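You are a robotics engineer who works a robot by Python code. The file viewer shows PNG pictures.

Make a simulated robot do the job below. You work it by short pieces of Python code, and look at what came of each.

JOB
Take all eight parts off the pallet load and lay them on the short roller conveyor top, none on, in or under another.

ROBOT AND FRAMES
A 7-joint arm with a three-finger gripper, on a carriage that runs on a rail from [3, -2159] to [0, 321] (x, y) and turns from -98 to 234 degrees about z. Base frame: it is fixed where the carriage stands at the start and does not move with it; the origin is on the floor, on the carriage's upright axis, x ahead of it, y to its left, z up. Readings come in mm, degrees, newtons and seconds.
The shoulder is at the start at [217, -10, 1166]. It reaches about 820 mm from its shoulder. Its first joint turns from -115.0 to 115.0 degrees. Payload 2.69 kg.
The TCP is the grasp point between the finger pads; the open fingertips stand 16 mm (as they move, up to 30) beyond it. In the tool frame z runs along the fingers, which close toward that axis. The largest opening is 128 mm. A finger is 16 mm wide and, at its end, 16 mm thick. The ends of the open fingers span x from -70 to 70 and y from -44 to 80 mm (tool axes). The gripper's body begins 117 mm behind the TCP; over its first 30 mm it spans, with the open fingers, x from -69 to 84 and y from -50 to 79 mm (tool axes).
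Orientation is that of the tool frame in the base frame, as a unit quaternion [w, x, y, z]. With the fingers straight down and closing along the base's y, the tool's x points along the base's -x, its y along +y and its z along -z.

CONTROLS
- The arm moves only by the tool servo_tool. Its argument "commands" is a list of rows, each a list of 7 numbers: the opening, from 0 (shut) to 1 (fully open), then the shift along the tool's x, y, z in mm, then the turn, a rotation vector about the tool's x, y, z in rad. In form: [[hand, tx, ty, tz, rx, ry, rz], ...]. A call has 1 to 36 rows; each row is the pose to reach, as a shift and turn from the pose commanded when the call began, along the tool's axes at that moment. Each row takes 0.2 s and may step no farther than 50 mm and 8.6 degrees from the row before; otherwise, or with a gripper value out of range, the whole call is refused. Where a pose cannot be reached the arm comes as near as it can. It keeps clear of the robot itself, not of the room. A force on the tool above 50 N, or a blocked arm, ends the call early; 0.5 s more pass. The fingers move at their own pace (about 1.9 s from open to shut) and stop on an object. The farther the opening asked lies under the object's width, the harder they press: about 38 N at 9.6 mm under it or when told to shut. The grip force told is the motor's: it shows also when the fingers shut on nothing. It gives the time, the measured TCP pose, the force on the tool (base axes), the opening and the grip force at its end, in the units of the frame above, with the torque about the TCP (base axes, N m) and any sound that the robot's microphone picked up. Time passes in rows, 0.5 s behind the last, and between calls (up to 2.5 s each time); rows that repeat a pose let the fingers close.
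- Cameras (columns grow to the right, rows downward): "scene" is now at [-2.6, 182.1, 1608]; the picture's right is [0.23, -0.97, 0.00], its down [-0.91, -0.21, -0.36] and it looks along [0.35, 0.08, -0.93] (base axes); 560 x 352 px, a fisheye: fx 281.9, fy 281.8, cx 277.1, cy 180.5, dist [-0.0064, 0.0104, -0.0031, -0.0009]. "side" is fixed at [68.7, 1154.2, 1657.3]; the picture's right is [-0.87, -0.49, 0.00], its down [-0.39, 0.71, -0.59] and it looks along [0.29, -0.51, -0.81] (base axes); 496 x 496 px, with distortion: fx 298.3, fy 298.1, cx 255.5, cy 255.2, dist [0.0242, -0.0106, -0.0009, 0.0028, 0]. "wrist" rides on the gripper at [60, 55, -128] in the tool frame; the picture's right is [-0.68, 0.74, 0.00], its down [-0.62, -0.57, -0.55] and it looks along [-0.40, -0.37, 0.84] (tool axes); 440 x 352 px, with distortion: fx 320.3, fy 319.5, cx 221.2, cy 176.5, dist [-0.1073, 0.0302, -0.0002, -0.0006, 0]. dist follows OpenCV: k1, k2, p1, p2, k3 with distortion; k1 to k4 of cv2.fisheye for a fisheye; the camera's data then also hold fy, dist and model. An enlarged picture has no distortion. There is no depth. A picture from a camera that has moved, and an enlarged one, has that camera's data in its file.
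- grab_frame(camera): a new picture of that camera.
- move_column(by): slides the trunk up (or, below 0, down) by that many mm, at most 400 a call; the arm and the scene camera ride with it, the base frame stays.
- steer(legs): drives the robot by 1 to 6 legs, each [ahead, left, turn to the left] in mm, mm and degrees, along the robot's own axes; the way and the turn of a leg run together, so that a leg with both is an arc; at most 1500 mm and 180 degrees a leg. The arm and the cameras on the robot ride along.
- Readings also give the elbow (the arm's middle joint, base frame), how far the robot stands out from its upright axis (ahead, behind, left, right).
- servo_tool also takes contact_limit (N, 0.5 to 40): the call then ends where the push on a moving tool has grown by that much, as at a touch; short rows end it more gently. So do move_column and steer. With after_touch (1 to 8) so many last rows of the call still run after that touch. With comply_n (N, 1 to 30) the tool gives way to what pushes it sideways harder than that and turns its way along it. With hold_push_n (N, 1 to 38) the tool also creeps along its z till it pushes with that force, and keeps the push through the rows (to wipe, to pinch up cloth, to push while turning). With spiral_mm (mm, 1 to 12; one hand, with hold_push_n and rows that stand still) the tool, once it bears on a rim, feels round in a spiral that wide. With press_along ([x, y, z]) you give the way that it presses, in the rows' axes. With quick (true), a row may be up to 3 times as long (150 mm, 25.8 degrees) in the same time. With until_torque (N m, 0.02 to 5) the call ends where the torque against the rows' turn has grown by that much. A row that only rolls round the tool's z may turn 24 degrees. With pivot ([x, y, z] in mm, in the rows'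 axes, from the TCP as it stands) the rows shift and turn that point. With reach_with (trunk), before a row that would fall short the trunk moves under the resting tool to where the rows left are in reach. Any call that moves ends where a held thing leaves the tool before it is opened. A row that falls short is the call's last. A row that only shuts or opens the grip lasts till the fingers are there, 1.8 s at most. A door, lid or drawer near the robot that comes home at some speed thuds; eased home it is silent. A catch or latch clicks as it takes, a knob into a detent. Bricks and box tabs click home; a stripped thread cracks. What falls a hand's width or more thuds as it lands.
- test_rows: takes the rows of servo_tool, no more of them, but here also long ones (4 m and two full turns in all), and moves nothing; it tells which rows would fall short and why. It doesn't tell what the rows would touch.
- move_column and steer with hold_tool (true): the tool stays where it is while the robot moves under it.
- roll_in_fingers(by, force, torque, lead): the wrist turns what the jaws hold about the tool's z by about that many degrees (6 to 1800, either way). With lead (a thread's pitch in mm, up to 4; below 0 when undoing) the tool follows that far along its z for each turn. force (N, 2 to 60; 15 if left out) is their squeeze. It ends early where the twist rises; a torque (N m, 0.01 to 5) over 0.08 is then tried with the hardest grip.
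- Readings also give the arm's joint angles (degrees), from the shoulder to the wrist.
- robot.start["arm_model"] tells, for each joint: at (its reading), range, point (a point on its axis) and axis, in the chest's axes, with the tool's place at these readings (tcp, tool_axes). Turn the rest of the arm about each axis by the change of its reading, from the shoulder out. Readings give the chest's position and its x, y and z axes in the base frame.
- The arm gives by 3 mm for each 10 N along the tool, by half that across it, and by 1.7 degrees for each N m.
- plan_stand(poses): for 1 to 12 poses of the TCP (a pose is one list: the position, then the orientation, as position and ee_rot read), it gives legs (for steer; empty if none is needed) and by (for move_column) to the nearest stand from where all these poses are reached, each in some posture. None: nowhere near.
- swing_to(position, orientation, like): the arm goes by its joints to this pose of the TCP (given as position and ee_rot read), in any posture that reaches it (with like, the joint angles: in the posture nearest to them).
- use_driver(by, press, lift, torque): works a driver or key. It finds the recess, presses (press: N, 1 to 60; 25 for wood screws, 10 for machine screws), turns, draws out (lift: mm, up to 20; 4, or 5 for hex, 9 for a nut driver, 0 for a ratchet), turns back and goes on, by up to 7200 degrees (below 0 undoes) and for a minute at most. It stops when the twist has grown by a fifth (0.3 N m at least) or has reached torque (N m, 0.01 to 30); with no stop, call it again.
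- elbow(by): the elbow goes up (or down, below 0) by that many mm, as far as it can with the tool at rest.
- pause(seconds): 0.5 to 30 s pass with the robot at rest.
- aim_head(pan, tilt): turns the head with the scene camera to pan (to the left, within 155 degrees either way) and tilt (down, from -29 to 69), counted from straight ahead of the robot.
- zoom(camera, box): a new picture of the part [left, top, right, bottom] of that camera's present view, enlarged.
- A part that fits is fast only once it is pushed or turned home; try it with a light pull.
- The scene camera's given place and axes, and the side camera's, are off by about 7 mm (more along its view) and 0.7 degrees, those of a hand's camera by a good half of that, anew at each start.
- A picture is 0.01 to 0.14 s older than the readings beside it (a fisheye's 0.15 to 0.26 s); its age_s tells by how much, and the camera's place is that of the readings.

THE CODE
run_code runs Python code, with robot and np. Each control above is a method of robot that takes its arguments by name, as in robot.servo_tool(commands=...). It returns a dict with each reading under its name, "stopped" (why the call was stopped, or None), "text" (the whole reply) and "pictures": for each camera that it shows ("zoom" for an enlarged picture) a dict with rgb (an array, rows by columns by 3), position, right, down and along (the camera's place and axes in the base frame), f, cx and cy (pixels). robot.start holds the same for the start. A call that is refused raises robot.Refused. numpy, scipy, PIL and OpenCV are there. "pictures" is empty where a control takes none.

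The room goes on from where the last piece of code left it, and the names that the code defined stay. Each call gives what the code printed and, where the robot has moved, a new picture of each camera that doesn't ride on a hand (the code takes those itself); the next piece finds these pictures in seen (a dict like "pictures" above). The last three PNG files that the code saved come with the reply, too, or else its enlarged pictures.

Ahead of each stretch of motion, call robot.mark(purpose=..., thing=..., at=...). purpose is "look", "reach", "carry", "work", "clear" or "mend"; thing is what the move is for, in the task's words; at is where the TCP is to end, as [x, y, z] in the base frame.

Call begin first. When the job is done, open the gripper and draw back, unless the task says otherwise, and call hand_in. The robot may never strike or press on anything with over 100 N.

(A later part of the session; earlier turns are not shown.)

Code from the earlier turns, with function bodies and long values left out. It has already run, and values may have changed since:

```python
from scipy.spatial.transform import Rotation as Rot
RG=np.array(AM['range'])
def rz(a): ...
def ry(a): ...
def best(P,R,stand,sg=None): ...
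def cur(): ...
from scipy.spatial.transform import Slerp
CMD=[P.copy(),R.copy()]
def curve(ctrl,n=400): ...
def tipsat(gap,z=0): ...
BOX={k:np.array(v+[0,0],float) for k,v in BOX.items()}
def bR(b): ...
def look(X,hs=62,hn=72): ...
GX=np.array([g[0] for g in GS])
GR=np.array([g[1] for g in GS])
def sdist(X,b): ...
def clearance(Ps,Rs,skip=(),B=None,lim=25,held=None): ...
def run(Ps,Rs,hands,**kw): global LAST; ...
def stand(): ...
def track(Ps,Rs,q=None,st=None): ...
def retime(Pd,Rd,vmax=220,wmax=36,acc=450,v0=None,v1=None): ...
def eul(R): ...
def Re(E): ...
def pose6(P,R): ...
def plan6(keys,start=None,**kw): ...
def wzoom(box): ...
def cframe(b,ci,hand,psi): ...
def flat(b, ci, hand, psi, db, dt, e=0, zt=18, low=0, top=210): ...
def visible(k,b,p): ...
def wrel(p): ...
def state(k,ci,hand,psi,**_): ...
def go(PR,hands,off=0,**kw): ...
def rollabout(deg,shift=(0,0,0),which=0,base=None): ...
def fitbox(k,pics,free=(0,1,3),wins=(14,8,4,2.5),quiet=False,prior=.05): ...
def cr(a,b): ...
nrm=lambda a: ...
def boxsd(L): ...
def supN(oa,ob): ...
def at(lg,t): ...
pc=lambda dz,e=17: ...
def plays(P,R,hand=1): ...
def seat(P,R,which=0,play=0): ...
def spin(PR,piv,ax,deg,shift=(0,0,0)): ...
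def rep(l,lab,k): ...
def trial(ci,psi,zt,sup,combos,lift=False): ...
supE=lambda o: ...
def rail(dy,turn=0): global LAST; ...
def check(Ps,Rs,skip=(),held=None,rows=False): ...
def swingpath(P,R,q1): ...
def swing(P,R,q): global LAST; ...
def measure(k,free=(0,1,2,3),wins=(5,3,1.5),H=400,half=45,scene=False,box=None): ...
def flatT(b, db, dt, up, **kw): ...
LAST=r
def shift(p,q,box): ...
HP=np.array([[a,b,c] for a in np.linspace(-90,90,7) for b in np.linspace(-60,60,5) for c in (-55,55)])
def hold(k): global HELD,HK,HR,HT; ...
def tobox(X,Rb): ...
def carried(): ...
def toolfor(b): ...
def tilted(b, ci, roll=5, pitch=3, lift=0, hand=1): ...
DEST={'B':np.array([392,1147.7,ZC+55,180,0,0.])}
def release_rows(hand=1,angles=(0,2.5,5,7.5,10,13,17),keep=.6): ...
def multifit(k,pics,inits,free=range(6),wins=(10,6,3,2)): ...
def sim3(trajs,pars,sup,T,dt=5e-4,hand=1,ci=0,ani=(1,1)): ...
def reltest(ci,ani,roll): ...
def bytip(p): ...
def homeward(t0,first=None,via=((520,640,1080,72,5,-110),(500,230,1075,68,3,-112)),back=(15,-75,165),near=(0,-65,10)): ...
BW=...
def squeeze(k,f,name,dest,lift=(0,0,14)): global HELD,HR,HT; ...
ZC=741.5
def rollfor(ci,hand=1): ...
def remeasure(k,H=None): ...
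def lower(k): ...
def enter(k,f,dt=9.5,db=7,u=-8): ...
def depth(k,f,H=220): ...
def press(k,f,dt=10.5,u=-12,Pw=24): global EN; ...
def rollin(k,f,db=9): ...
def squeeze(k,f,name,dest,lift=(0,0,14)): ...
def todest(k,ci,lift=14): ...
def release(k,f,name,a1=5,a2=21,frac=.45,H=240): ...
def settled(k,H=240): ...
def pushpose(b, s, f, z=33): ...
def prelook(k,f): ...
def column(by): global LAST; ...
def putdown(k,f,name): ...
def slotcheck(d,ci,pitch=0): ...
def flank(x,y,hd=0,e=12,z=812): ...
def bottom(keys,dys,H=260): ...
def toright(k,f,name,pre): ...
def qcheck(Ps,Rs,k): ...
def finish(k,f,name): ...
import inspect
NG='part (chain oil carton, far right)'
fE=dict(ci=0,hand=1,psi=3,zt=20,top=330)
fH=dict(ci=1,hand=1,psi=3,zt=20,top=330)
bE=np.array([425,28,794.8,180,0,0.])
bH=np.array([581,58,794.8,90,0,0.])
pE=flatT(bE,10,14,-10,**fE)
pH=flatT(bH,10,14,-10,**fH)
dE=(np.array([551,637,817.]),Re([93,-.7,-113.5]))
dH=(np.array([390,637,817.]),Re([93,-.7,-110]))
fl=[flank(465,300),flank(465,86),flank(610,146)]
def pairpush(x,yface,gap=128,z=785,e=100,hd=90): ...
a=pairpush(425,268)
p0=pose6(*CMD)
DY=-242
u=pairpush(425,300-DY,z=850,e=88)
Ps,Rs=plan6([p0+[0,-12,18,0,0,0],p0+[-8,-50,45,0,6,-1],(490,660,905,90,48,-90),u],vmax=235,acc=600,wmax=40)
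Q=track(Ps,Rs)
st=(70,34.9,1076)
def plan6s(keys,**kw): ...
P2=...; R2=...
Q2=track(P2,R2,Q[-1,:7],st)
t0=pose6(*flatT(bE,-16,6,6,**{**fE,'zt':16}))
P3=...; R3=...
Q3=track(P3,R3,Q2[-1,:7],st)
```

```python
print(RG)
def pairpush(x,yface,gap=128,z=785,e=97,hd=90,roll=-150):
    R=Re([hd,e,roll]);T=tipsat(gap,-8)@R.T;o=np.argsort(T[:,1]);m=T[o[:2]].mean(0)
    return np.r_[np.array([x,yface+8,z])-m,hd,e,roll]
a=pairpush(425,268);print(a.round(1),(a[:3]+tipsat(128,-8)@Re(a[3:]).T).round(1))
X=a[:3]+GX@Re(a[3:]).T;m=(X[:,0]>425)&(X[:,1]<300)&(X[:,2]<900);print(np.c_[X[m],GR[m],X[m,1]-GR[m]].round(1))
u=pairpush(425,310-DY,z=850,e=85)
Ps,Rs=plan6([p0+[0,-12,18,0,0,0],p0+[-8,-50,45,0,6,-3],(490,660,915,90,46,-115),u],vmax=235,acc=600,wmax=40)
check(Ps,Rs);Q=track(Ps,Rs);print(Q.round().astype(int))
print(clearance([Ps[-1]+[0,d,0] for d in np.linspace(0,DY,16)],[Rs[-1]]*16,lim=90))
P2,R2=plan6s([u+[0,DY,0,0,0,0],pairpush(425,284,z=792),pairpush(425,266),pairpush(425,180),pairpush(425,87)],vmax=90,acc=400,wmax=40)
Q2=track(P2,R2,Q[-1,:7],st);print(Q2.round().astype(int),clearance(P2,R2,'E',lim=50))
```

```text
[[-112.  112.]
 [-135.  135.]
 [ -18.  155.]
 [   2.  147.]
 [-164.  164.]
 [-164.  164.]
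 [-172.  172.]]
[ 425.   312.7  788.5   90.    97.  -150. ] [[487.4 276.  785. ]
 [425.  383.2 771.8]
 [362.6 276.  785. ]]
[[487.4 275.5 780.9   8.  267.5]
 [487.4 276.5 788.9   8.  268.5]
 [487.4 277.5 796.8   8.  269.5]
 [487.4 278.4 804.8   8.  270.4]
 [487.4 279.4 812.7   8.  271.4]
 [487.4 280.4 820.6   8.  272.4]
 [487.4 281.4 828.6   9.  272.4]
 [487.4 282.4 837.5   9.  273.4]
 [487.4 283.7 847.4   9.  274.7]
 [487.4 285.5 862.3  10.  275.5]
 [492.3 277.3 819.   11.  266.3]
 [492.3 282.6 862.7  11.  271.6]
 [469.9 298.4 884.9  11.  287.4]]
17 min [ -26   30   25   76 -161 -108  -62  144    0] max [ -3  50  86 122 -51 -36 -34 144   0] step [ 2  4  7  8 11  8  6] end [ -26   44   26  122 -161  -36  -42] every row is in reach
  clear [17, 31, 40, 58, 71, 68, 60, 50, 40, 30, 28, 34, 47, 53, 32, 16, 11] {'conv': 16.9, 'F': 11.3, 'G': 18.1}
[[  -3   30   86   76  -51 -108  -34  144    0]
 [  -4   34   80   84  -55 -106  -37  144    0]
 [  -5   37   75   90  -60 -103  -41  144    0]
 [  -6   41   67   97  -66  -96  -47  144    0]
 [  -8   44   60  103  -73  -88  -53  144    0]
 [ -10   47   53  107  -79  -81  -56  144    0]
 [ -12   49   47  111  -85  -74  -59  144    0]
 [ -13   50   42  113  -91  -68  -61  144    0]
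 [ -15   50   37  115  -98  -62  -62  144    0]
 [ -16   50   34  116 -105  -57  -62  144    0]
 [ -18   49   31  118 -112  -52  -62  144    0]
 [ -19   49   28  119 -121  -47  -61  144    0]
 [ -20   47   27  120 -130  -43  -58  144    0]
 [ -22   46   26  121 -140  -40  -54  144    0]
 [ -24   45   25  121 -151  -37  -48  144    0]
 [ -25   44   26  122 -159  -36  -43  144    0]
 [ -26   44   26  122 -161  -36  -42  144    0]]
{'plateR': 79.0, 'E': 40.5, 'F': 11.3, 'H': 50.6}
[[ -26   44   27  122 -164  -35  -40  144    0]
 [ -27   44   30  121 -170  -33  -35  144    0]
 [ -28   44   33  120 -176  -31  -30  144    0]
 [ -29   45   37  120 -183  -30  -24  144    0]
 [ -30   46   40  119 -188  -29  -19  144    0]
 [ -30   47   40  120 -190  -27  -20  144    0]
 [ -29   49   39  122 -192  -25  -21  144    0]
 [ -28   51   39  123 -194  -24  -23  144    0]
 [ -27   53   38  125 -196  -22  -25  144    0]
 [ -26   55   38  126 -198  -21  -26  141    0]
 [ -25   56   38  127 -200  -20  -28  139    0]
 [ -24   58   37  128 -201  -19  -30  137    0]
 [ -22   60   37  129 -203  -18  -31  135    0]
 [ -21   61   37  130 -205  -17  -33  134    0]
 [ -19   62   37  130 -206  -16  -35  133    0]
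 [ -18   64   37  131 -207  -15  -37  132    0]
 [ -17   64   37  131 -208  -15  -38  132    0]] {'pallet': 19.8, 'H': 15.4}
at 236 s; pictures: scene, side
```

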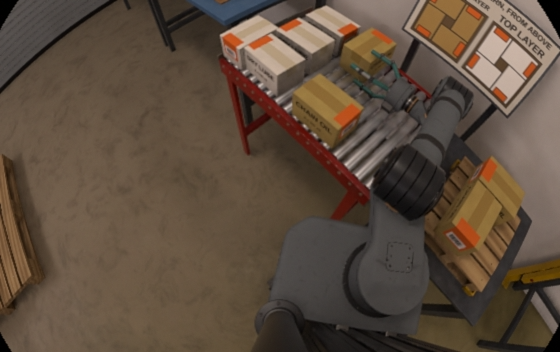

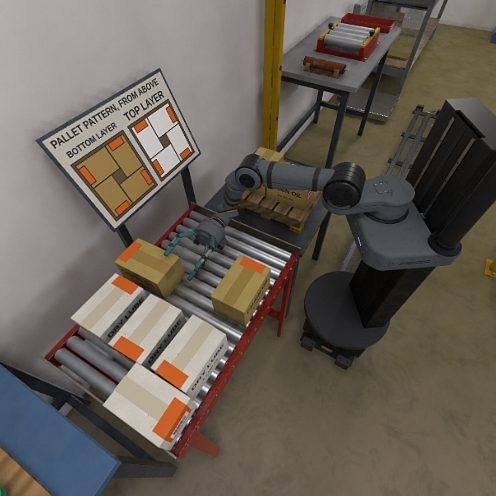

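```python
def rake(x,yface,gap=128,e=60,up=0,zl=-22):
    # the two lower fingers lie against the carton's top edge, zl short of their ends
    R=Re([90,e,-150]);T=tipsat(gap,zl)@R.T;o=np.argsort(T[:,1]);m=T[o[:2]].mean(0);n=np.array([0,np.sin(np.radians(e)),np.cos(np.radians(e))])
    return np.r_[np.array([x,yface,850+up])+8*n-m,90,e,-150]
for e in (55,62,70):
    u=rake(425,320-DY,e=e-4,up=25)
    Ps,Rs=plan6([p0+[0,-12,18,0,0,0],p0+[-8,-50,45,0,6,-3],(490,660,915,90,32,-117),u],vmax=235,acc=600,wmax=40)
    print(e,u.round());check(Ps,Rs);Q=track(Ps,Rs)
    print(clearance([Ps[-1]+[0,d,0] for d in np.linspace(0,DY,16)],[Rs[-1]]*16,lim=90))
    P2,R2=plan6s([u+[0,DY,0,0,0,0],rake(425,286,e=e,up=2),rake(425,266,e=e),rake(425,180,e=e),rake(425,87,e=e)],vmax=90,acc=400,wmax=40)
    Q2=track(P2,R2,Q[-1,:7],st);print(Q2[::4].round().astype(int),clearance(P2,R2,'E',lim=50))
    P3,R3=plan6s([rake(425,87,e=e),rake(425,92,e=e-2,up=30),(385,0,945,90,e-20,-135),np.r_[t0[:3]+[15,-80,90],90,14,-117],np.r_[t0[:3]+[-12,-55,12],t0[3:]],t0],vmax=235,acc=600,wmax=40)
    Q3=track(P3,R3,Q2[-1,:7],st);print(Q3[::3].round().astype(int),[round(min(clearance([p],[R_],B={**BOX,'E':bE},lim=900).values())) for p,R_ in zip(P3,R3)])
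```

```text
55 [ 425.  600.  898.   90.   51. -150.]
14 min [ -23   30   28   76 -109 -108 -101  139    0] max [ -3  68  87 127 -51 -57 -34 144   0] step [2 5 7 8 6 6 8] end [ -23   68   28  127 -109  -57 -101] every row is in reach
  clear [17, 31, 42, 61, 71, 63, 54, 44, 37, 38, 47, 62, 74, 77] {'conv': 16.6, 'G': 17.8}
{'E': 49.8, 'F': 76.6, 'H': 56.2}
[[ -22   68   29  127 -110  -56 -102  139    0]
 [ -18   72   31  127 -117  -54 -107  139    0]
 [ -10   75   32  125 -124  -59 -108  137    0]
 [  -1   76   34  120 -130  -64 -108  134    0]] {'H': 22.1}
[[   3   75   34  118 -131  -69 -107  130    0]
 [  26   68   38  107 -126  -99  -91   84    0]
 [  51   54   57   91 -120 -121  -72   69    0]
 [  70   37   83   75 -114 -134  -56   86    0]
 [  64   42   92   77 -119 -125  -63   93    0]] [5, 11, 24, 29, 26, 24, 41, 59, 63, 52, 28, 9, 6]
62 [ 425.  603.  893.   90.   58. -150.]
14 min [ -24   30   25   77 -116 -108  -94  140    0] max [ -3  63  86 127 -51 -50 -34 144   0] step [2 5 7 8 6 6 8] end [ -24   63   25  127 -116  -50  -94] every row is in reach
  clear [17, 32, 44, 64, 70, 61, 51, 41, 35, 37, 47, 62, 68, 64] {'conv': 17.3, 'G': 18.5}
{'E': 52.1, 'F': 64.2, 'H': 58.3}
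[[ -23   64   26  127 -117  -50  -95  140    0]
 [ -20   68   28  128 -123  -47 -101  138    0]
 [ -12   72   29  127 -129  -51 -104  140    0]
 [  -4   74   31  123 -134  -56 -106  138    0]] {'H': 22.5}
[[   0   74   30  121 -135  -61 -105  133    0]
 [  24   69   34  109 -130  -94  -91   87    0]
 [  50   55   54   93 -122 -118  -74   71    0]
 [  70   37   81   76 -114 -134  -57   84    0]
 [  64   41   92   78 -119 -124  -63   93    0]] [4, 12, 26, 31, 26, 29, 43, 58, 64, 55, 31, 9, 6]
70 [ 425.  605.  887.   90.   66. -150.]
15 min [ -25   30   23   76 -127 -108  -83  142    0] max [ -3  58  86 126 -51 -44 -34 144   0] step [2 5 7 8 7 6 8] end [ -25   57   23  126 -127  -44  -81] every row is in reach
  clear [17, 32, 43, 62, 71, 62, 53, 43, 35, 33, 39, 51, 65, 54, 49] {'conv': 16.9, 'G': 18.1}
{'E': 54.5, 'F': 49.4, 'H': 60.6}
[[ -24   58   24  126 -128  -43  -83  141    0]
 [ -21   63   26  128 -132  -39  -90  137    0]
 [ -14   68   26  129 -136  -43  -96  136    0]
 [  -7   72   27  126 -140  -47 -101  141    0]] {'H': 22.7}
[[  -3   72   26  124 -141  -52 -101  137    0]
 [  20   70   28  113 -134  -85  -92   94    0]
 [  44   59   47   98 -127 -110  -79   73    0]
 [  67   41   72   81 -116 -130  -61   77    0]
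 [  67   38   92   77 -118 -126  -62   96    0]] [2, 11, 27, 33, 30, 31, 40, 51, 62, 64, 55, 31, 9, 6]
at 236 s; pictures: scene, side
```

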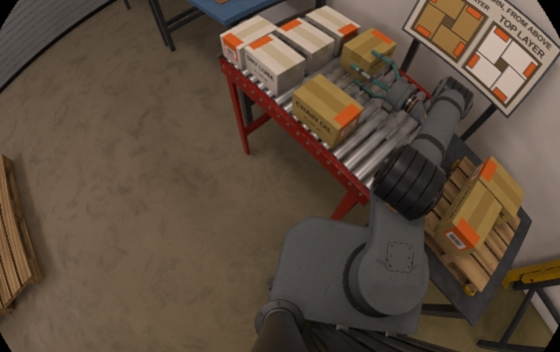

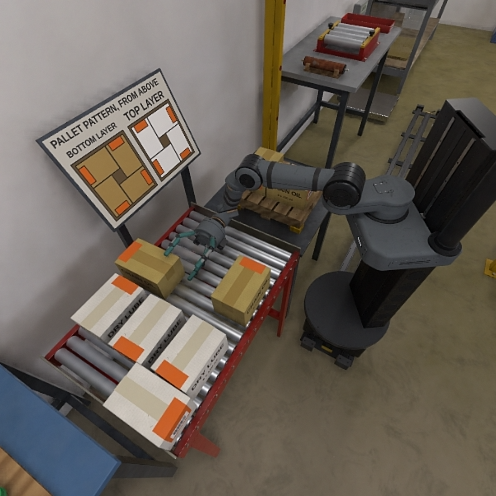

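```python
NE='part (chain oil carton, near left)';e=75
u=rake(425,320-DY,e=e-3,up=25)
Ps,Rs=plan6([p0+[0,-12,18,0,0,0],p0+[-8,-50,45,0,6,-3],(490,660,918,90,35,-117),u],vmax=235,acc=600,wmax=40)
if check(Ps,Rs):
    robot.mark(purpose='clear',thing=NG,at=u[:3].tolist())
    r=run(Ps,Rs,1.)
    if not r['stopped']:
        robot.mark(purpose='reach',thing=NE,at=rake(425,268,e=e)[:3].tolist())
        rail(DY);bottom('EH',[0,0])
```

```text
16 min [ -25   30   23   76 -137 -108  -76  144    0] max [ -3  56  87 124 -51 -40 -34 144   0] step [2 4 7 8 8 6 7] end [ -25   52   23  124 -137  -40  -69] every row is in reach
  clear [16, 31, 41, 59, 73, 66, 58, 48, 39, 33, 34, 42, 54, 56, 43, 38] {'conv': 16.5, 'G': 17.7}
t 239.4 P [426.6, 605.4, 884.3] off [ 1.6 -0.3  1.5] [-0.1  0.2  0.1] F [-0.4, 0.6, -0.2] T [0.01, 0.0, -0.01] gap 128.0 0.0 q [ -25   52   23  124 -137  -41  -69] cz 1076
rail None t 241.5 [  70.3   34.8 1075.3] [424.9, 365.4, 884.9] F [-0.1, -0.3, -0.6] gap 128.0 0.1
E [425.2 206.7 794.8 181.1   0.    0. ] n 305 med 0.31
H [580.8 179.5 794.8  91.4   0.    0. ] n 273 med 0.23
at 242 s; pictures: scene, side, a.png
```

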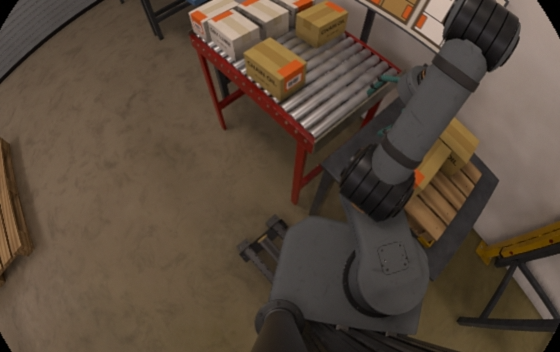

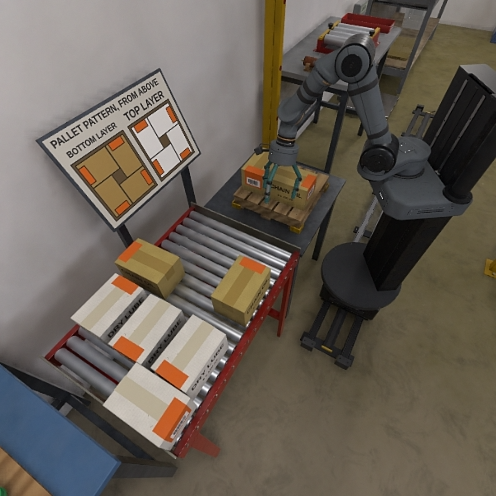

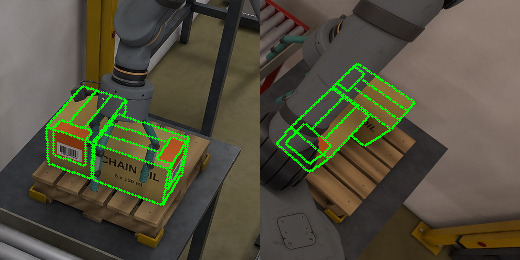

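```python
Ps,Rs=plan6([rake(424,290,e=e,up=1),rake(424,268,e=e),rake(424,190,e=e),rake(424,115,e=e)],vmax=75,acc=300,wmax=40)
if check(Ps,Rs,skip='E'):
    robot.mark(purpose='work',thing=NE,at=rake(424,87,e=e)[:3].tolist())
    r=run(Ps,Rs,1.);bottom('EH',[-151,0],H=400)
```

```text
16 min [ -25   53   23  125 -146  -41  -96  134    0] max [  -9   70   26  130 -137  -35  -70  144    0] step [2 1 1 1 1 2 2] end [  -9   70   26  128 -146  -41  -96] every row is in reach
  clear [59, 47, 35, 26, 23, 24, 24, 24, 24, 25, 25, 25, 26, 26, 26, 26] {}
t 245.1 P [425.4, 160.4, 855.7] off [1.4 1.3 0.2] [-0.1  0.8  0.3] F [-0.2, 5.5, 1.2] T [-0.04, -0.03, -0.07] gap 127.7 0.1 q [  -7   66   25  128 -146  -41  -94] cz 1075
E [422.8  57.7 794.8 179.8   0.    0. ] n 386 med 0.52
H [581.  179.3 794.8  91.6   0.    0. ] n 272 med 0.22
at 245 s; pictures: scene, side, a.png
```

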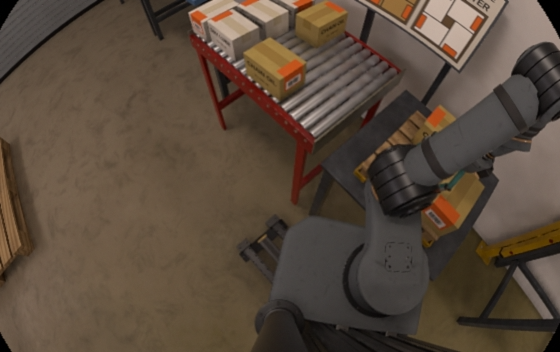

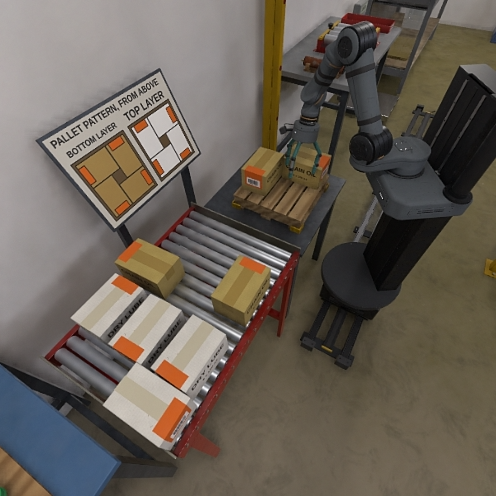

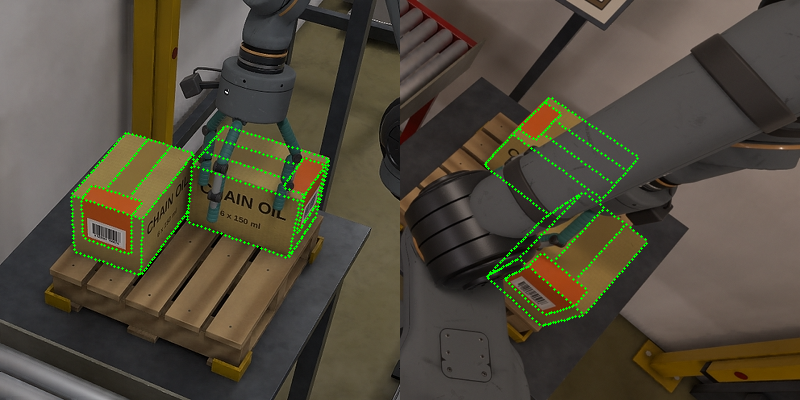

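```python
Ps,Rs=plan6([rake(424,84.5,e=e,up=-1)],vmax=50,acc=300,wmax=40)
r=run(Ps,Rs,1.);bottom('E',[-30],H=400)
b=BOX['E'].copy();fitbox('E',look(b[:3],45,55),free=range(6),wins=(5,3,2));BOX['E']=b
```

```text
t 246.3 P [424.9, 129.3, 856.7] off [0.9 0.7 2.2] [-0.3  0.6  0.3] F [-0.4, 4.0, 4.0] T [-0.13, 0.01, 0.0] gap 128.2 0.0 q [  -3   67   26  127 -148  -43  -96] cz 1075
E [423.3  30.3 794.8 180.1   0.    0. ] n 315 med 0.36
E [421.3  32.1 800.  180.5   0.2  -0.7] n 437 med 0.41
at 246 s; pictures: scene, side, a.png
```

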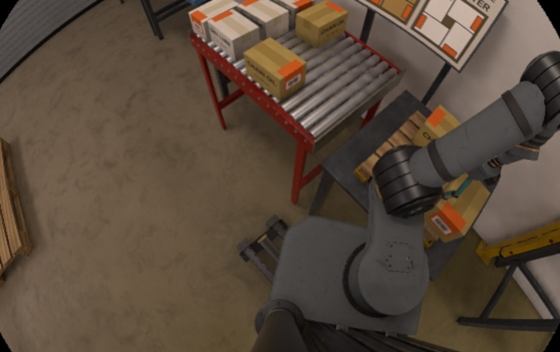

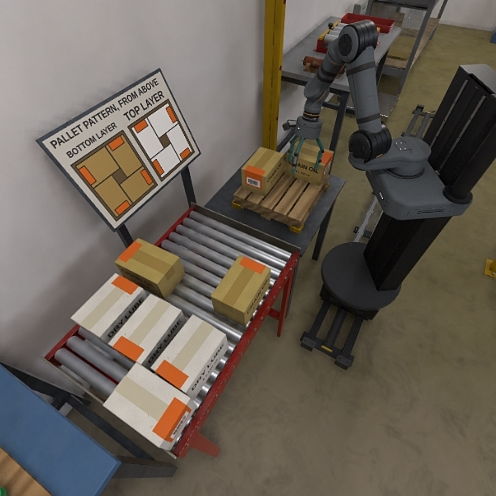

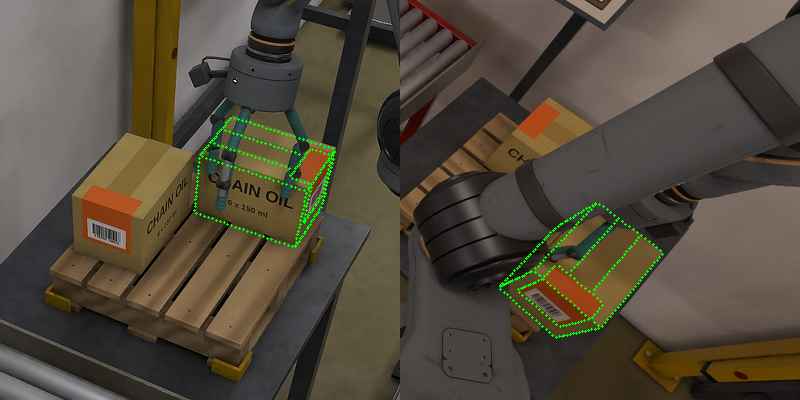

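```python
fE['zt']=18.5
t0=pose6(*flatT(BOX['E'],-16,6,6,**{**fE,'zt':15}))
Ps,Rs=plan6([rake(424,99,e=e,up=8),rake(424,96,e=e-3,up=38),(385,0,948,90,e-22,-135),np.r_[t0[:3]+[15,-80,90],90,14,-117],np.r_[t0[:3]+[-12,-55,12],t0[3:]],t0],vmax=235,acc=600,wmax=40,v1=(15,70))
Q=track(Ps,Rs)
if check(Ps,Rs) and Q[:,7].min()>15:
    robot.mark(purpose='reach',thing=NE,at=t0[:3].tolist())
    r=run(Ps,Rs,1.);prelook('E',fE)
```

```text
16 min [  -4   34   20   76 -146 -132  -97   69    0] max [  72   69   91  128 -115  -43  -58  137    0] step [ 9  6 10  6  4 12  6] end [  66   39   91   79 -120 -123  -65] every row is in reach
  clear [5, 14, 17, 30, 38, 36, 34, 40, 49, 60, 66, 62, 46, 19, 8, 6] {'pallet': 6.1, 'E': 5.1}
t 249.9 P [294.8, -33.7, 812.0] off [ 1.6 -0.8  3.1] [-0.2  0.4 -0.1] F [-0.9, -1.0, 0.2] T [0.02, -0.01, -0.02] gap 128.2 0.0 q [  65   39   91   80 -120 -123  -64] cz 1075
E [423.7  25.2 794.8 180.1   0.    0. ] n 457 med 0.34
E [424.   25.7 795.  180.1   0.    0. ] n 22 med 0.06
low/top (inside, play, zt) [-15.3 -12.   18.4] [ 7.7  8.7 18.7] e 0.2 dpsi -0.2
at 250 s; pictures: scene, side, a.png
```

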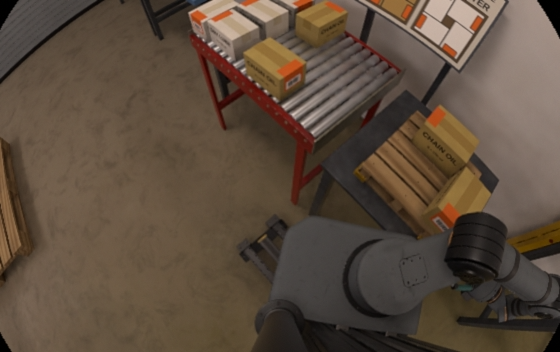

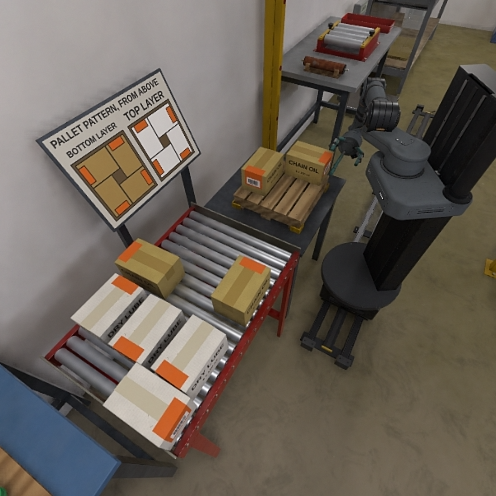

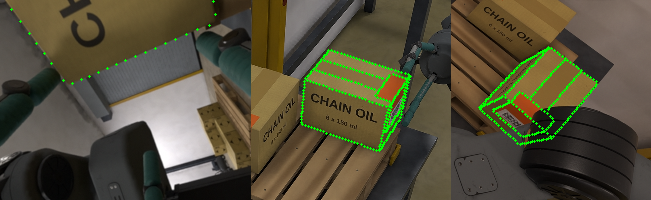

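```python
fE['zt']=22.5
ok=press('E',fE,dt=9.8,u=-10.5) and rollin('E',fE,db=10) and squeeze('E',fE,NE,[662,692,ZC+55,180,0,0],lift=(-4,-8,18));print(ok)
```

```text
t 251.1 P [299.3, -28.7, 800.3] off [1.7 0.3 9.7] [ 0.8 -1.7  0.1] F [2.6, -1.3, 28.7] T [0.33, -1.29, -0.21] gap 128.2 0.9 q [  66   37   94   77 -118 -124  -64] cz 1076
t 252.3 P [306.7, -28.2, 793.5] off [-1.8  0.3  7. ] [ 0.6 -1.8  0.6] F [-5.1, -0.9, 17.3] T [0.3, -0.88, 0.18] gap 128.2 0.3 q [  65   36   96   73 -116 -126  -72] cz 1076
E [423.7  25.7 794.7 180.1   0.1  -0.1] n 466 med 0.23
E [423.1  28.4 794.3 180.1   0.1  -0.1] n 23 med 0.07
low/top (inside, play, zt) [ 9.5  0.3 21.6] [10.2 -1.4 20.7] e -0.4 dpsi 0.6
t 254.4 P [306.5, -36.8, 813.2] off [ 3.8 -0.6  0.2] [-0.3  1.   0.3] F [-0.4, -0.3, -10.1] T [-0.6, 1.27, 0.03] gap 127.0 37.9 q [  65   38   91   78 -117 -126  -71] cz 1076
True
at 254 s; pictures: scene, side, b.png
```

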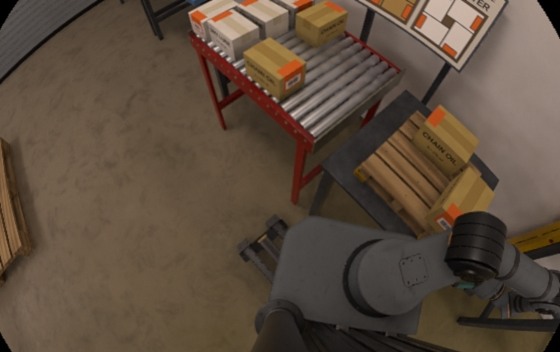

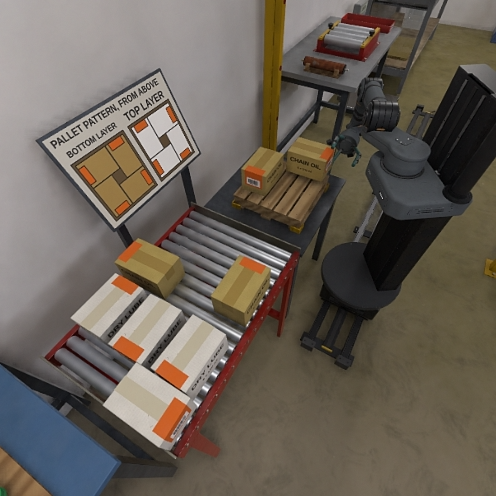

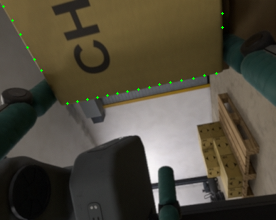

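```python
k='E';ci=0
tg=pose6(*toolfor(tilted(DEST[k],ci,rollfor(ci),0,lift=14)));p0=pose6(*CMD);print(tg.round(1),p0.round(1))
Ps,Rs=plan6([p0+[0,-12,45,0,0,0],p0+[20,-14,120,-2,0,0],(430,10,975,80,0,p0[5]),(530,230,975,78,0,p0[5]),(552,480,960,88,0,-117),tg+[0,-8,80,0,0,0],tg],vmax=230,acc=400,wmax=33,v1=(25,80))
ok=qcheck(Ps,Rs,k);print(len(Ps),ok,clearance(Ps,Rs,k,held=HELD,lim=40))
```

```text
[ 552.9  635.6  833.1   93.6   -0.8 -113.4] [ 302.7  -36.2  813.    93.7    0.  -119.8]
every row is in reach [17, 20, 23, 26, 37, 50, 60, 66, 59, 47, 46, 45, 44, 42, 39, 52, 51, 49, 39, 27, 22, 24, 24, 17, 9] q6 -133.0 self 41.0 box-chest 136.0 [  2.   9.  94.  58. -42. -98. -57.]
25 True {'pallet': 17.5, 'conv': 8.7, 'plateR': 18.2, 'G': 20.5, 'H': 17.1}
at 254 s; pictures: scene, side
```

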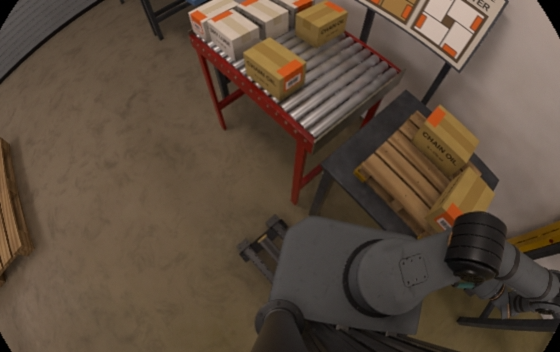

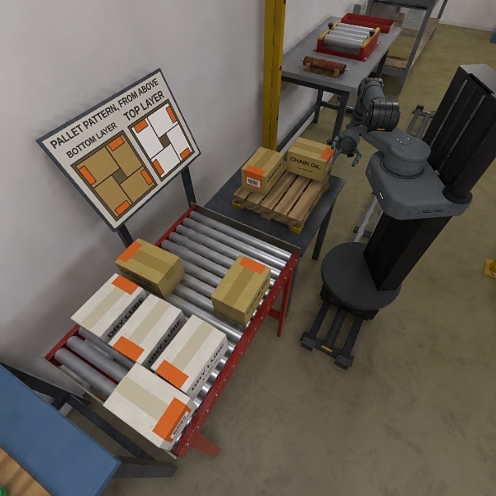

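```python
Q=track(Ps,Rs);st=stand()
def forearm(q,st):
    t=np.radians(q);R=rz(np.radians(st[1]));p=np.array([0,st[0],st[2]])+R@[60,0,0];R=R@rz(-t[0]);p=p+R@[157,0,0];R=R@rz(-t[1])@ry(t[2]);el=p+R@[35.15,0,287.2];R=R@ry(t[3]);w=el+R@[-35.15,0,233.1]
    return np.array([w-s*R[:,2] for s in np.linspace(0,233,12)])
fc=[round(sdist(forearm(q[:7],st),BOX['H']).min()) for q in Q];print(fc)
if min(fc)>66:
    r=run(Ps,Rs,.8)
    if not r['stopped']: remeasure(k,330)
```

```text
[445, 451, 459, 462, 454, 434, 405, 368, 328, 287, 247, 208, 172, 142, 122, 116, 111, 104, 94, 82, 77, 79, 83, 83, 82]
t 259.9 P [553.8, 635.9, 828.2] off [ 0.9  0.3 -4.9] [-0.2  0.4 -0.1] F [0.4, 0.1, -11.8] T [-0.59, 1.24, 0.0] gap 127.0 38.0 q [  3   8  95  57 -42 -98 -57] cz 1075
E [669.9 690.1 814.1 179.9  -0.    6.9] n 477 med 0.26
  vs carried [ 0.4 -2.  -0.1  0.   0.2  0.2]
at 260 s; pictures: scene, side, a.png
```

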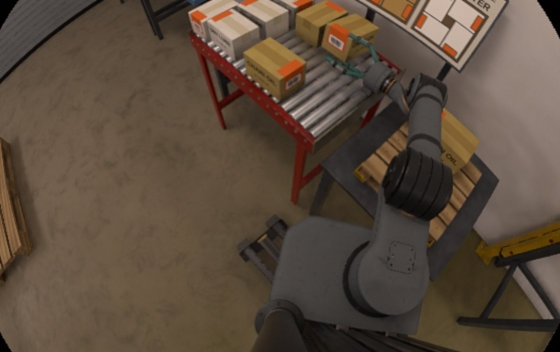

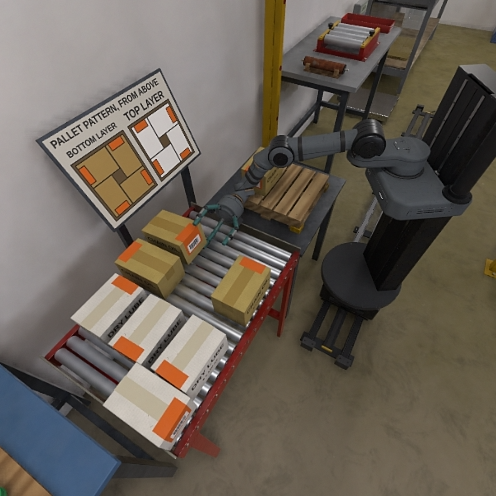

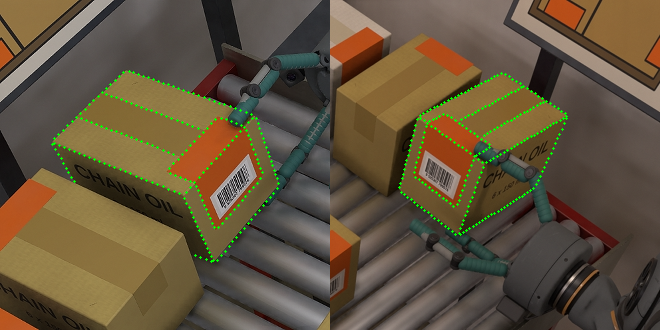

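```python
b=BOX[k];gap_=(b[:3]+HP@bR(b).T)[:,2].min()-ZC;print(gap_)
P,R=cur();s1=(P-[0,0,gap_+3],R);T=s1[0]+tipsat(127.6)@s1[1].T;T=T[np.argsort(T[:,2])];piv=T[0]+.7*(T[2]-T[0])
for a in np.linspace(0,34,7):
    p_,R_=spin(s1,piv,s1[1][:,2],a);print(round(a),clearance([p_],[R_],k,lim=40))
print(T.round(1))
```

```text
7.083522988306186
0 {'pallet': 26.4, 'conv': -6.2, 'plateR': 4.4, 'H': 32.4}
6 {'pallet': 30.0, 'conv': -5.0, 'plateR': 8.1, 'H': 32.3}
11 {'pallet': 33.8, 'conv': -2.8, 'plateR': 12.0, 'H': 32.2}
17 {'pallet': 37.7, 'conv': 0.2, 'plateR': 15.4, 'H': 32.1}
23 {'conv': 4.1, 'plateR': 13.9, 'H': 32.1}
28 {'conv': 8.7, 'plateR': 12.8, 'H': 32.0}
34 {'conv': 12.9, 'plateR': 12.1, 'H': 32.0}
[[580.7 654.4 752.2]
 [481.7 647.5 827.1]
 [596.  654.  875.6]]
at 260 s; pictures: none, as the robot has not moved
```

```python
finish(k,fE,NE)
```

```text
E [669.9 690.1 814.  179.9  -0.1   7. ] n 479 med 0.27
  vs carried [ 0. -0. -0. -0. -0.  0.]
STOP stopped in row 5: the force on the tool changed by as much as was asked; the commanded pose now lies on the row's line, as far along as the tool got
t 261.4 P [556.2, 639.0, 821.9] off [0. 0. 0.] [0. 0. 0.] F [0.3, 0.9, -7.8] T [-0.99, 1.34, 0.01] gap 127.0 37.9 q [  3   8  95  56 -43 -96 -57] cz 1075 stopped in row 5: the force on the tool changed by as much as was asked; the commanded pose now lies on the row's line, as far along as the tool got
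  lowest 739.5 finger 747.8
t 263.2 P [549.3, 636.2, 845.8] off [-2.  -2.7  3.3] [ 1.  -0.2 -0.1] F [0.3, -0.2, -0.3] T [-0.03, 0.0, 0.04] gap 128.0 0.0 q [  5   6  90  64 -41 -98 -31] cz 1076
E [669.7 689.4 796.5 181.1   0.    0. ] n 464 med 0.22
at 263 s; pictures: scene, side, a.png
```

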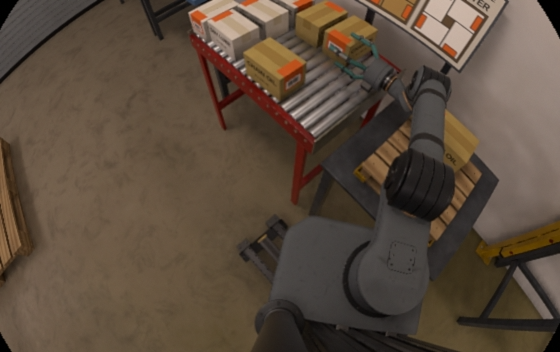

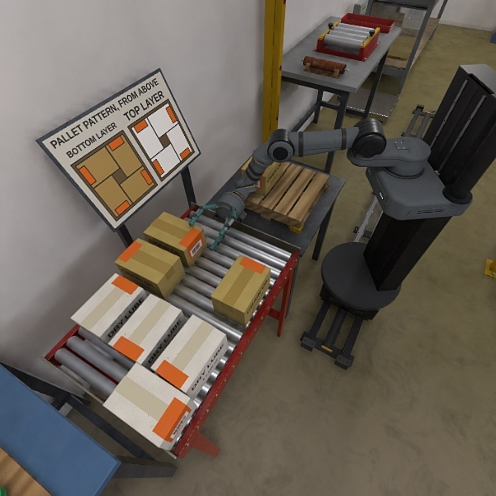

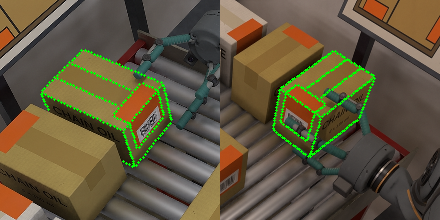

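```python
NH='part (chain oil carton, far left)';DY=-70;gp=77
p0=pose6(*CMD);u=rake(581,310-DY,gap=gp,e=e-3,up=20)
Ps,Rs=plan6([p0+[0,-8,22,0,1,0],p0+[-6,-28,60,0,9,-3],(565,520,930,90,42,-120),u],vmax=235,acc=600,wmax=40)
ok=check(Ps,Rs);Q=track(Ps,Rs);print([round(sdist(forearm(q[:7],stand()),BOX['H']).min()) for q in Q])
st=(0,34.9,1076)
P2,R2=plan6s([u+[0,DY,0,0,0,0],rake(581,286,gp,e=e,up=2),rake(581,266,gp,e=e),rake(581,146,gp,e=e)],vmax=90,acc=400,wmax=40)
Q2=track(P2,R2,Q[-1,:7],st);print(Q2[::3].round().astype(int),clearance(P2,R2,'H',lim=50))
t0=pose6(*flatT(bH,-16,6,6,**{**fH,'zt':15}))
P3,R3=plan6s([rake(581,146,gp,e=e),rake(581,155,gp,e=e-2,up=38),(555,40,955,90,e-25,-135),np.r_[t0[:3]+[15,-70,90],90,14,-117],np.r_[t0[:3]+[-12,-50,12],t0[3:]],t0],vmax=235,acc=600,wmax=40)
Q3=track(P3,R3,Q2[-1,:7],st);print(Q3[::2].round().astype(int),[round(min(clearance([p],[R_],B={**BOX,'H':bH},lim=900).values())) for p,R_ in zip(P3,R3)])
```

```text
15 min [   5    6   40   68 -142  -96  -51  144    0] max [  8  10  87  97 -42 -53 -32 144   0] step [ 1  1 10 11 10  7  5] end [   7    8   41   88 -142  -55  -40] every row is in reach
  clear [24, 29, 30, 39, 56, 76, 99, 97, 97, 100, 105, 113, 106, 96, 93] {}
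[87, 93, 111, 139, 168, 197, 223, 245, 263, 278, 290, 299, 304, 306, 307]
[[   7    8   41   88 -143  -55  -41  144    0]
 [   9   10   41   93 -146  -51  -46  144    0]
 [  13   12   38   98 -145  -50  -53  144    0]
 [  17   14   37  101 -145  -50  -59  144    0]] {}
[[  18   14   36  101 -144  -52  -59  144    0]
 [  26   17   30  102 -131  -65  -65  144    0]
 [  37   21   33  101 -119  -81  -68  144    0]
 [  47   22   44   95 -110  -96  -67  144    0]
 [  57   20   58   85 -101 -112  -59  144    0]
 [  68   13   77   69  -88 -131  -45  144    0]
 [  71    7   94   56  -78 -141  -35  144    0]
 [  68    7   97   58  -79 -136  -40  144    0]] [-4, 19, 36, 43, 43, 37, 26, 23, 35, 50, 55, 48, 28, 9, 6]
at 263 s; pictures: scene, side
```

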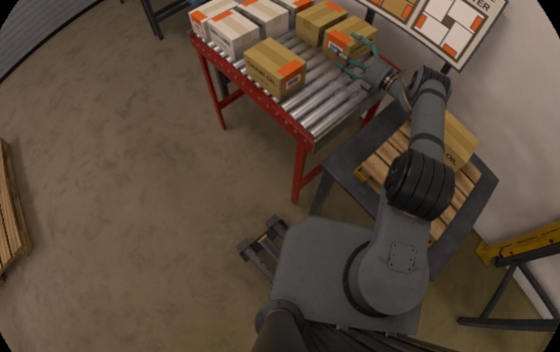

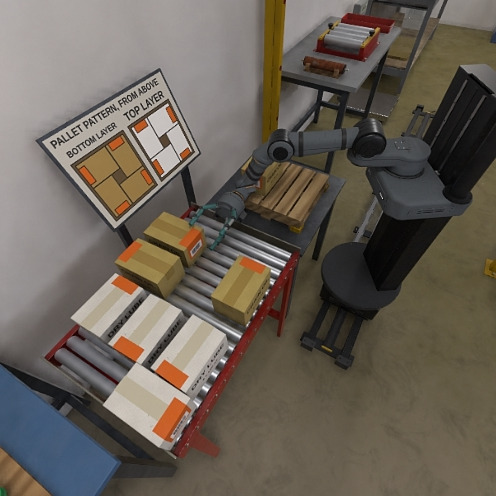

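```python
DY=-85;u=rake(581,310-DY,gap=gp,e=e-3,up=20)
Ps,Rs=plan6([p0+[0,-8,22,0,1,0],p0+[-6,-28,60,0,9,-3],(565,525,930,90,42,-120),u],vmax=235,acc=600,wmax=40)
if check(Ps,Rs):
    robot.mark(purpose='clear',thing=NE,at=u[:3].tolist())
    r=run(Ps,Rs,[1.]*6+[.6]*(len(Ps)-6))
    if not r['stopped']:
        robot.mark(purpose='reach',thing=NH,at=rake(581,268,gp,e=e)[:3].tolist())
        rail(DY);bottom('H',[0],H=400)
```

```text
15 min [   5    6   41   68 -142  -96  -51  144    0] max [  7  10  87  97 -42 -53 -32 144   0] step [ 0  1 10 11 10  7  5] end [   6    7   42   86 -142  -56  -38] every row is in reach
  clear [24, 29, 30, 38, 54, 74, 95, 98, 97, 99, 103, 108, 114, 110, 107] {}
t 266.5 P [579.5, 421.6, 883.7] off [-1.5 -1.1 -2.1] [ 1.1 -0.2  0.2] F [0.6, 0.6, -0.1] T [0.02, 0.01, -0.01] gap 76.7 0.0 q [   8    6   41   88 -141  -54  -41] cz 1076
rail None t 268.2 [ -15.1   34.8 1074.1] [580.6, 336.3, 884.6] F [-0.1, 0.4, -0.4] gap 76.7 0.0
H [580.8 179.5 794.8  91.4   0.    0. ] n 350 med 0.32
at 268 s; pictures: scene, side, a.png
```

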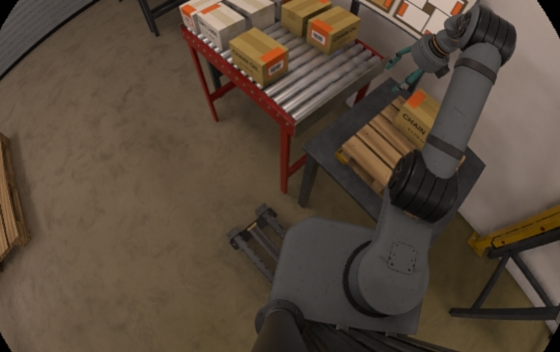

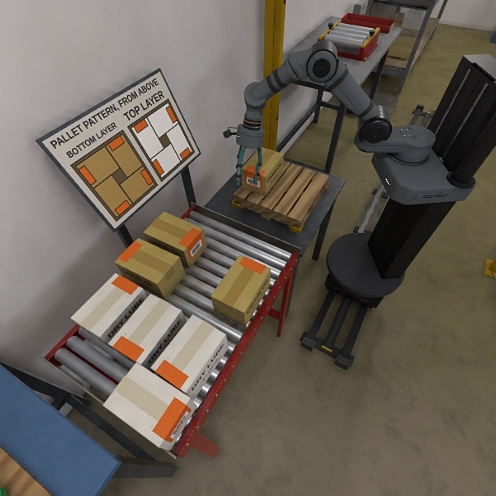

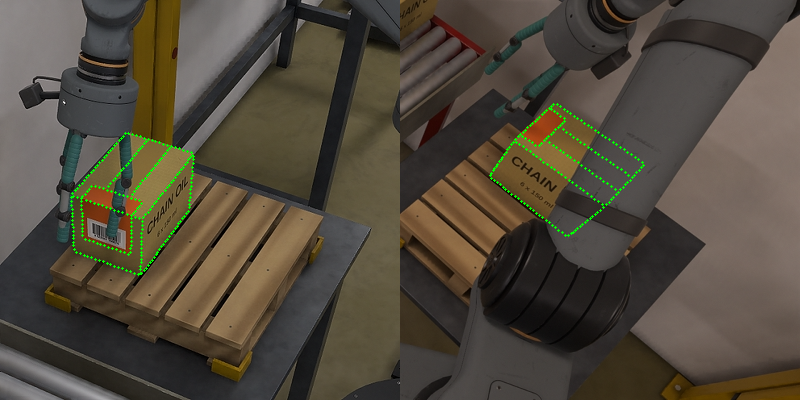

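```python
Ps,Rs=plan6([rake(580,288,gp,e=e,up=1),rake(580,268,gp,e=e),rake(580,210,gp,e=e),rake(580,145,gp,e=e)],vmax=75,acc=300,wmax=40)
if check(Ps,Rs,skip='H'):
    robot.mark(purpose='work',thing=NH,at=Ps[-1].tolist())
    r=run(Ps,Rs,.6);bottom('H',[-122],H=400)
```

```text
13 min [   7    6   37   86 -146  -56  -58  144    0] max [  17   12   42  101 -143  -50  -38  144    0] step [1 1 1 2 2 2 2] end [  17   12   37  101 -145  -50  -58] every row is in reach
  clear [112, 104, 97, 96, 96, 95, 95, 95, 95, 95, 95, 95, 95] {}
t 271.0 P [579.0, 175.6, 861.4] off [-1.   2.1 -3. ] [ 1.1 -0.6  0.5] F [0.0, 5.0, 4.6] T [-0.1, 0.04, 0.03] gap 76.7 0.0 q [  18   12   37  103 -143  -48  -62] cz 1074
H [578.9  55.  794.8  90.3   0.    0. ] n 257 med 0.27
at 271 s; pictures: scene, side, a.png
```

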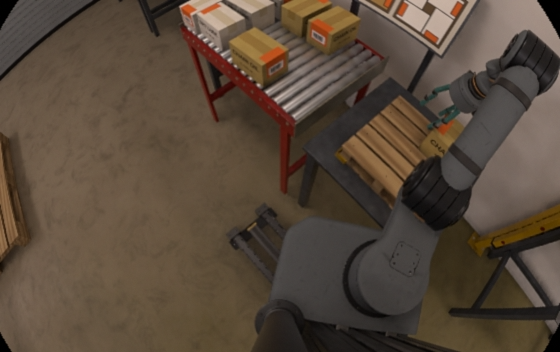

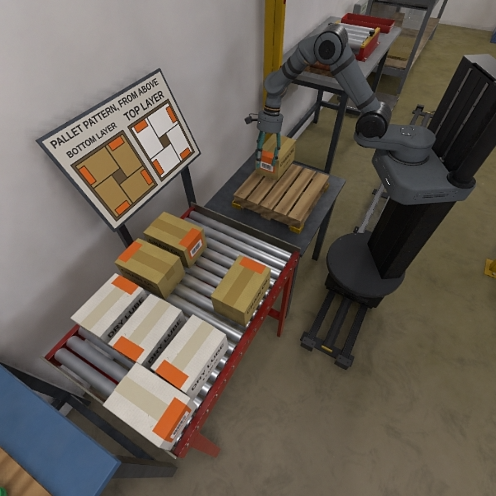

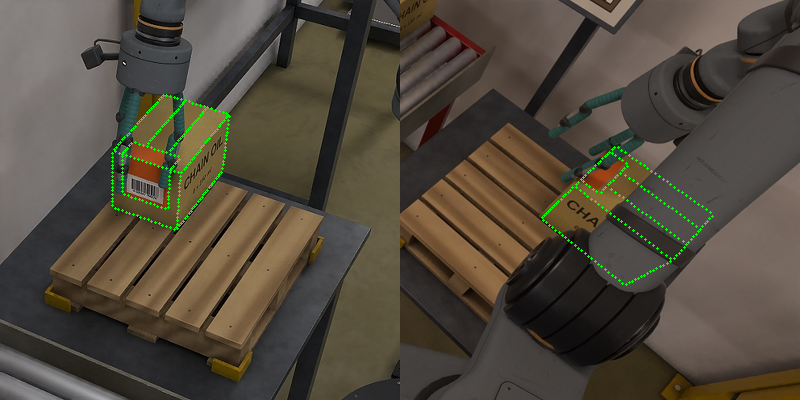

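```python
ps=seen['side'];pn=seen['scene']
def ray_(p,u,v,fish=False):
    x=(u-p['cx'])/p['f'];y=(v-p['cy'])/p['f']
    if fish: th=np.hypot(x,y);d=np.array([x/th*np.sin(th),y/th*np.sin(th),np.cos(th)])
    else: d=np.array([x,y,1.])
    return np.array(p['position']),d@np.array([p['right'],p['down'],p['along']])
for nm,(o,d),zs in [('post',ray_(pn,474,243,True),[0]),('tableleg',ray_(pn,452,315,True),[0,150]),('tablecorner',ray_(ps,352,91),[750,850,950])]:
    print(nm,[(o+d*(z-o[2])/d[2]).round() for z in zs])
t0=pose6(*flatT(BOX['H'],-16,6,6,**{**fH,'zt':16}))
Ps,Rs=plan6([rake(580,158,gp,e=e,up=8),rake(580,156,gp,e=e-3,up=40),(555,40,958,90,e-25,-135),np.r_[t0[:3]+[15,-70,90],90,14,-117],np.r_[t0[:3]+[-12,-50,12],t0[3:]],t0],vmax=235,acc=600,wmax=40,v1=(15,70))
print(check(Ps,Rs),np.array([p-280*R_[:,2] for p,R_ in zip(Ps,Rs)]).round()[-8:])
```

```text
post [array([ 925., -586.,    0.])]
tableleg [array([ 478., -750.,    0.]), array([ 420., -661.,  150.])]
tablecorner [array([ 481., -829.,  750.]), array([ 435., -611.,  850.]), array([ 390., -392.,  950.])]
16 min [  17    8   29   60 -144 -136  -68  144    0] max [ 69  21  96 103 -81 -51 -41 144   0] step [ 6  4 10  8  8  9  7] end [  66    8   96   62  -82 -132  -45] every row is in reach
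  clear [-2, 14, 26, 39, 46, 45, 37, 25, 25, 39, 52, 53, 40, 18, 9, 6] {'pallet': 10.4, 'H': -2.4}
True [[ 520. -289. 1061.]
 [ 509. -329. 1017.]
 [ 498. -360.  967.]
 [ 490. -376.  911.]
 [ 487. -368.  859.]
 [ 490. -343.  821.]
 [ 493. -326.  812.]
 [ 495. -317.  809.]]
at 271 s; pictures: scene, side
```

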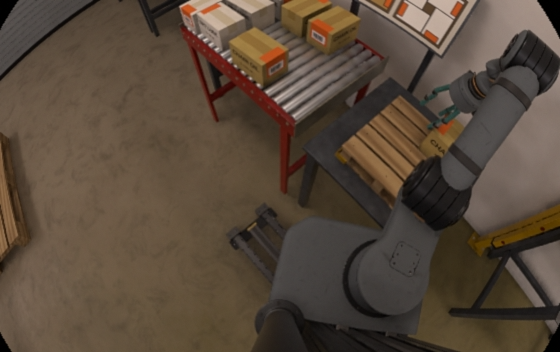

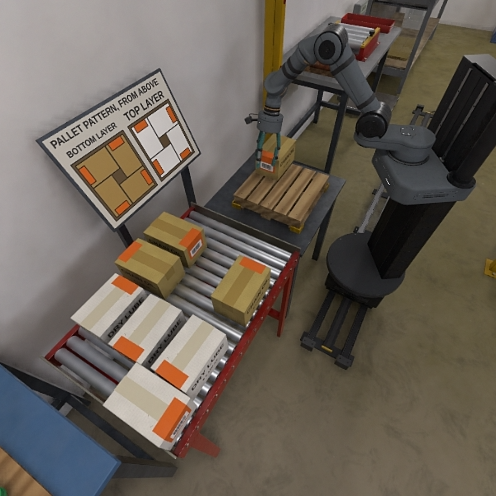

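```python
robot.mark(purpose='reach',thing=NH,at=t0[:3].tolist())
r=run(Ps,Rs,[.6]*3+[1.]*(len(Ps)-3));prelook('H',fH)
```

```text
t 274.8 P [477.5, -41.8, 800.3] off [-1.7 -4.1 -8.6] [ 1.9 -1.5 -0.2] F [-1.9, -5.2, 11.3] T [0.37, -0.6, -0.24] gap 128.0 0.1 q [  68    6  100   56  -78 -137  -42] cz 1076
H [578.6  57.1 794.8  89.9   0.    0. ] n 447 med 0.35
H [579.4  57.3 794.5  89.9   0.    0. ] n 23 med 0.15
low/top (inside, play, zt) [-15.9  -2.   11. ] [ 2.7 -0.7  7.2] e -1.8 dpsi 0.2
at 275 s; pictures: scene, side, a.png
```

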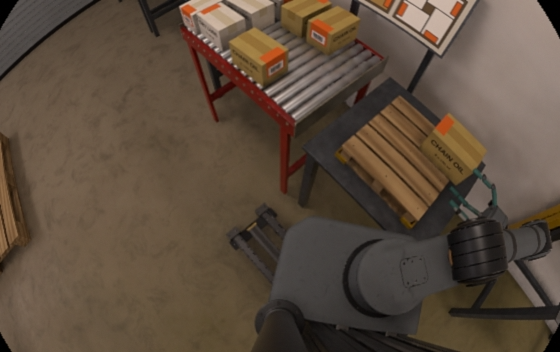

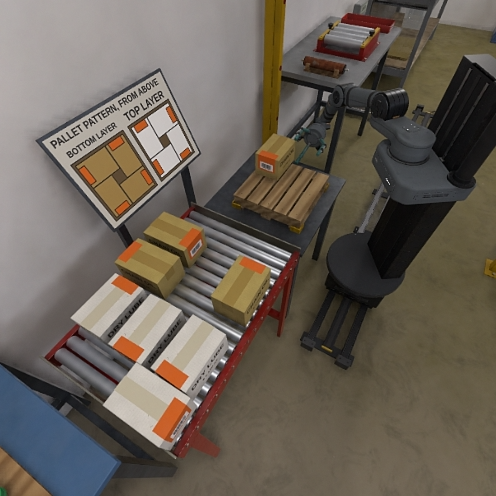

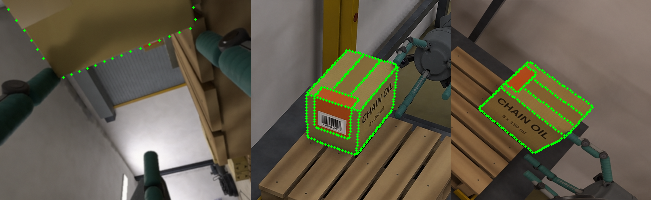

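```python
fH['zt']=21
Pm,Rm=cur();F_=np.array(LAST['force']);T_=np.array(LAST['wrist_torque'])
CMD[:]=[Pm-F_*np.array([.2,.3,.23]),Rot.from_rotvec(-np.radians(1.9)*T_).as_matrix()@Rm]
P,R=flatT(BW['H'],-14,8,5,**{**fH,'zt':17})
r=run([Pm+[0,0,5],P],[Slerp([0,1],Rot.from_matrix([CMD[1],R]))(.5).as_matrix(),R],1.)
if np.linalg.norm(r['force'])<2.5: CMD[:]=cur()
prelook('H',fH)
```

```text
t 275.7 P [480.5, -29.2, 807.0] off [-0.4  4.3 -0.6] [ 0.1  0.3 -0. ] F [0.3, 0.1, 0.0] T [0.0, 0.0, -0.02] gap 128.0 0.2 q [  66    7   96   64  -82 -130  -47] cz 1075
H [579.4  56.1 794.8  89.9   0.    0. ] n 443 med 0.26
H [580.   54.2 793.1  89.9   0.    0. ] n 21 med 0.12
low/top (inside, play, zt) [-15.   -9.   24.5] [ 7.8  5.6 24.4] e -0.1 dpsi -0.0
at 276 s; pictures: scene, side, a.png
```

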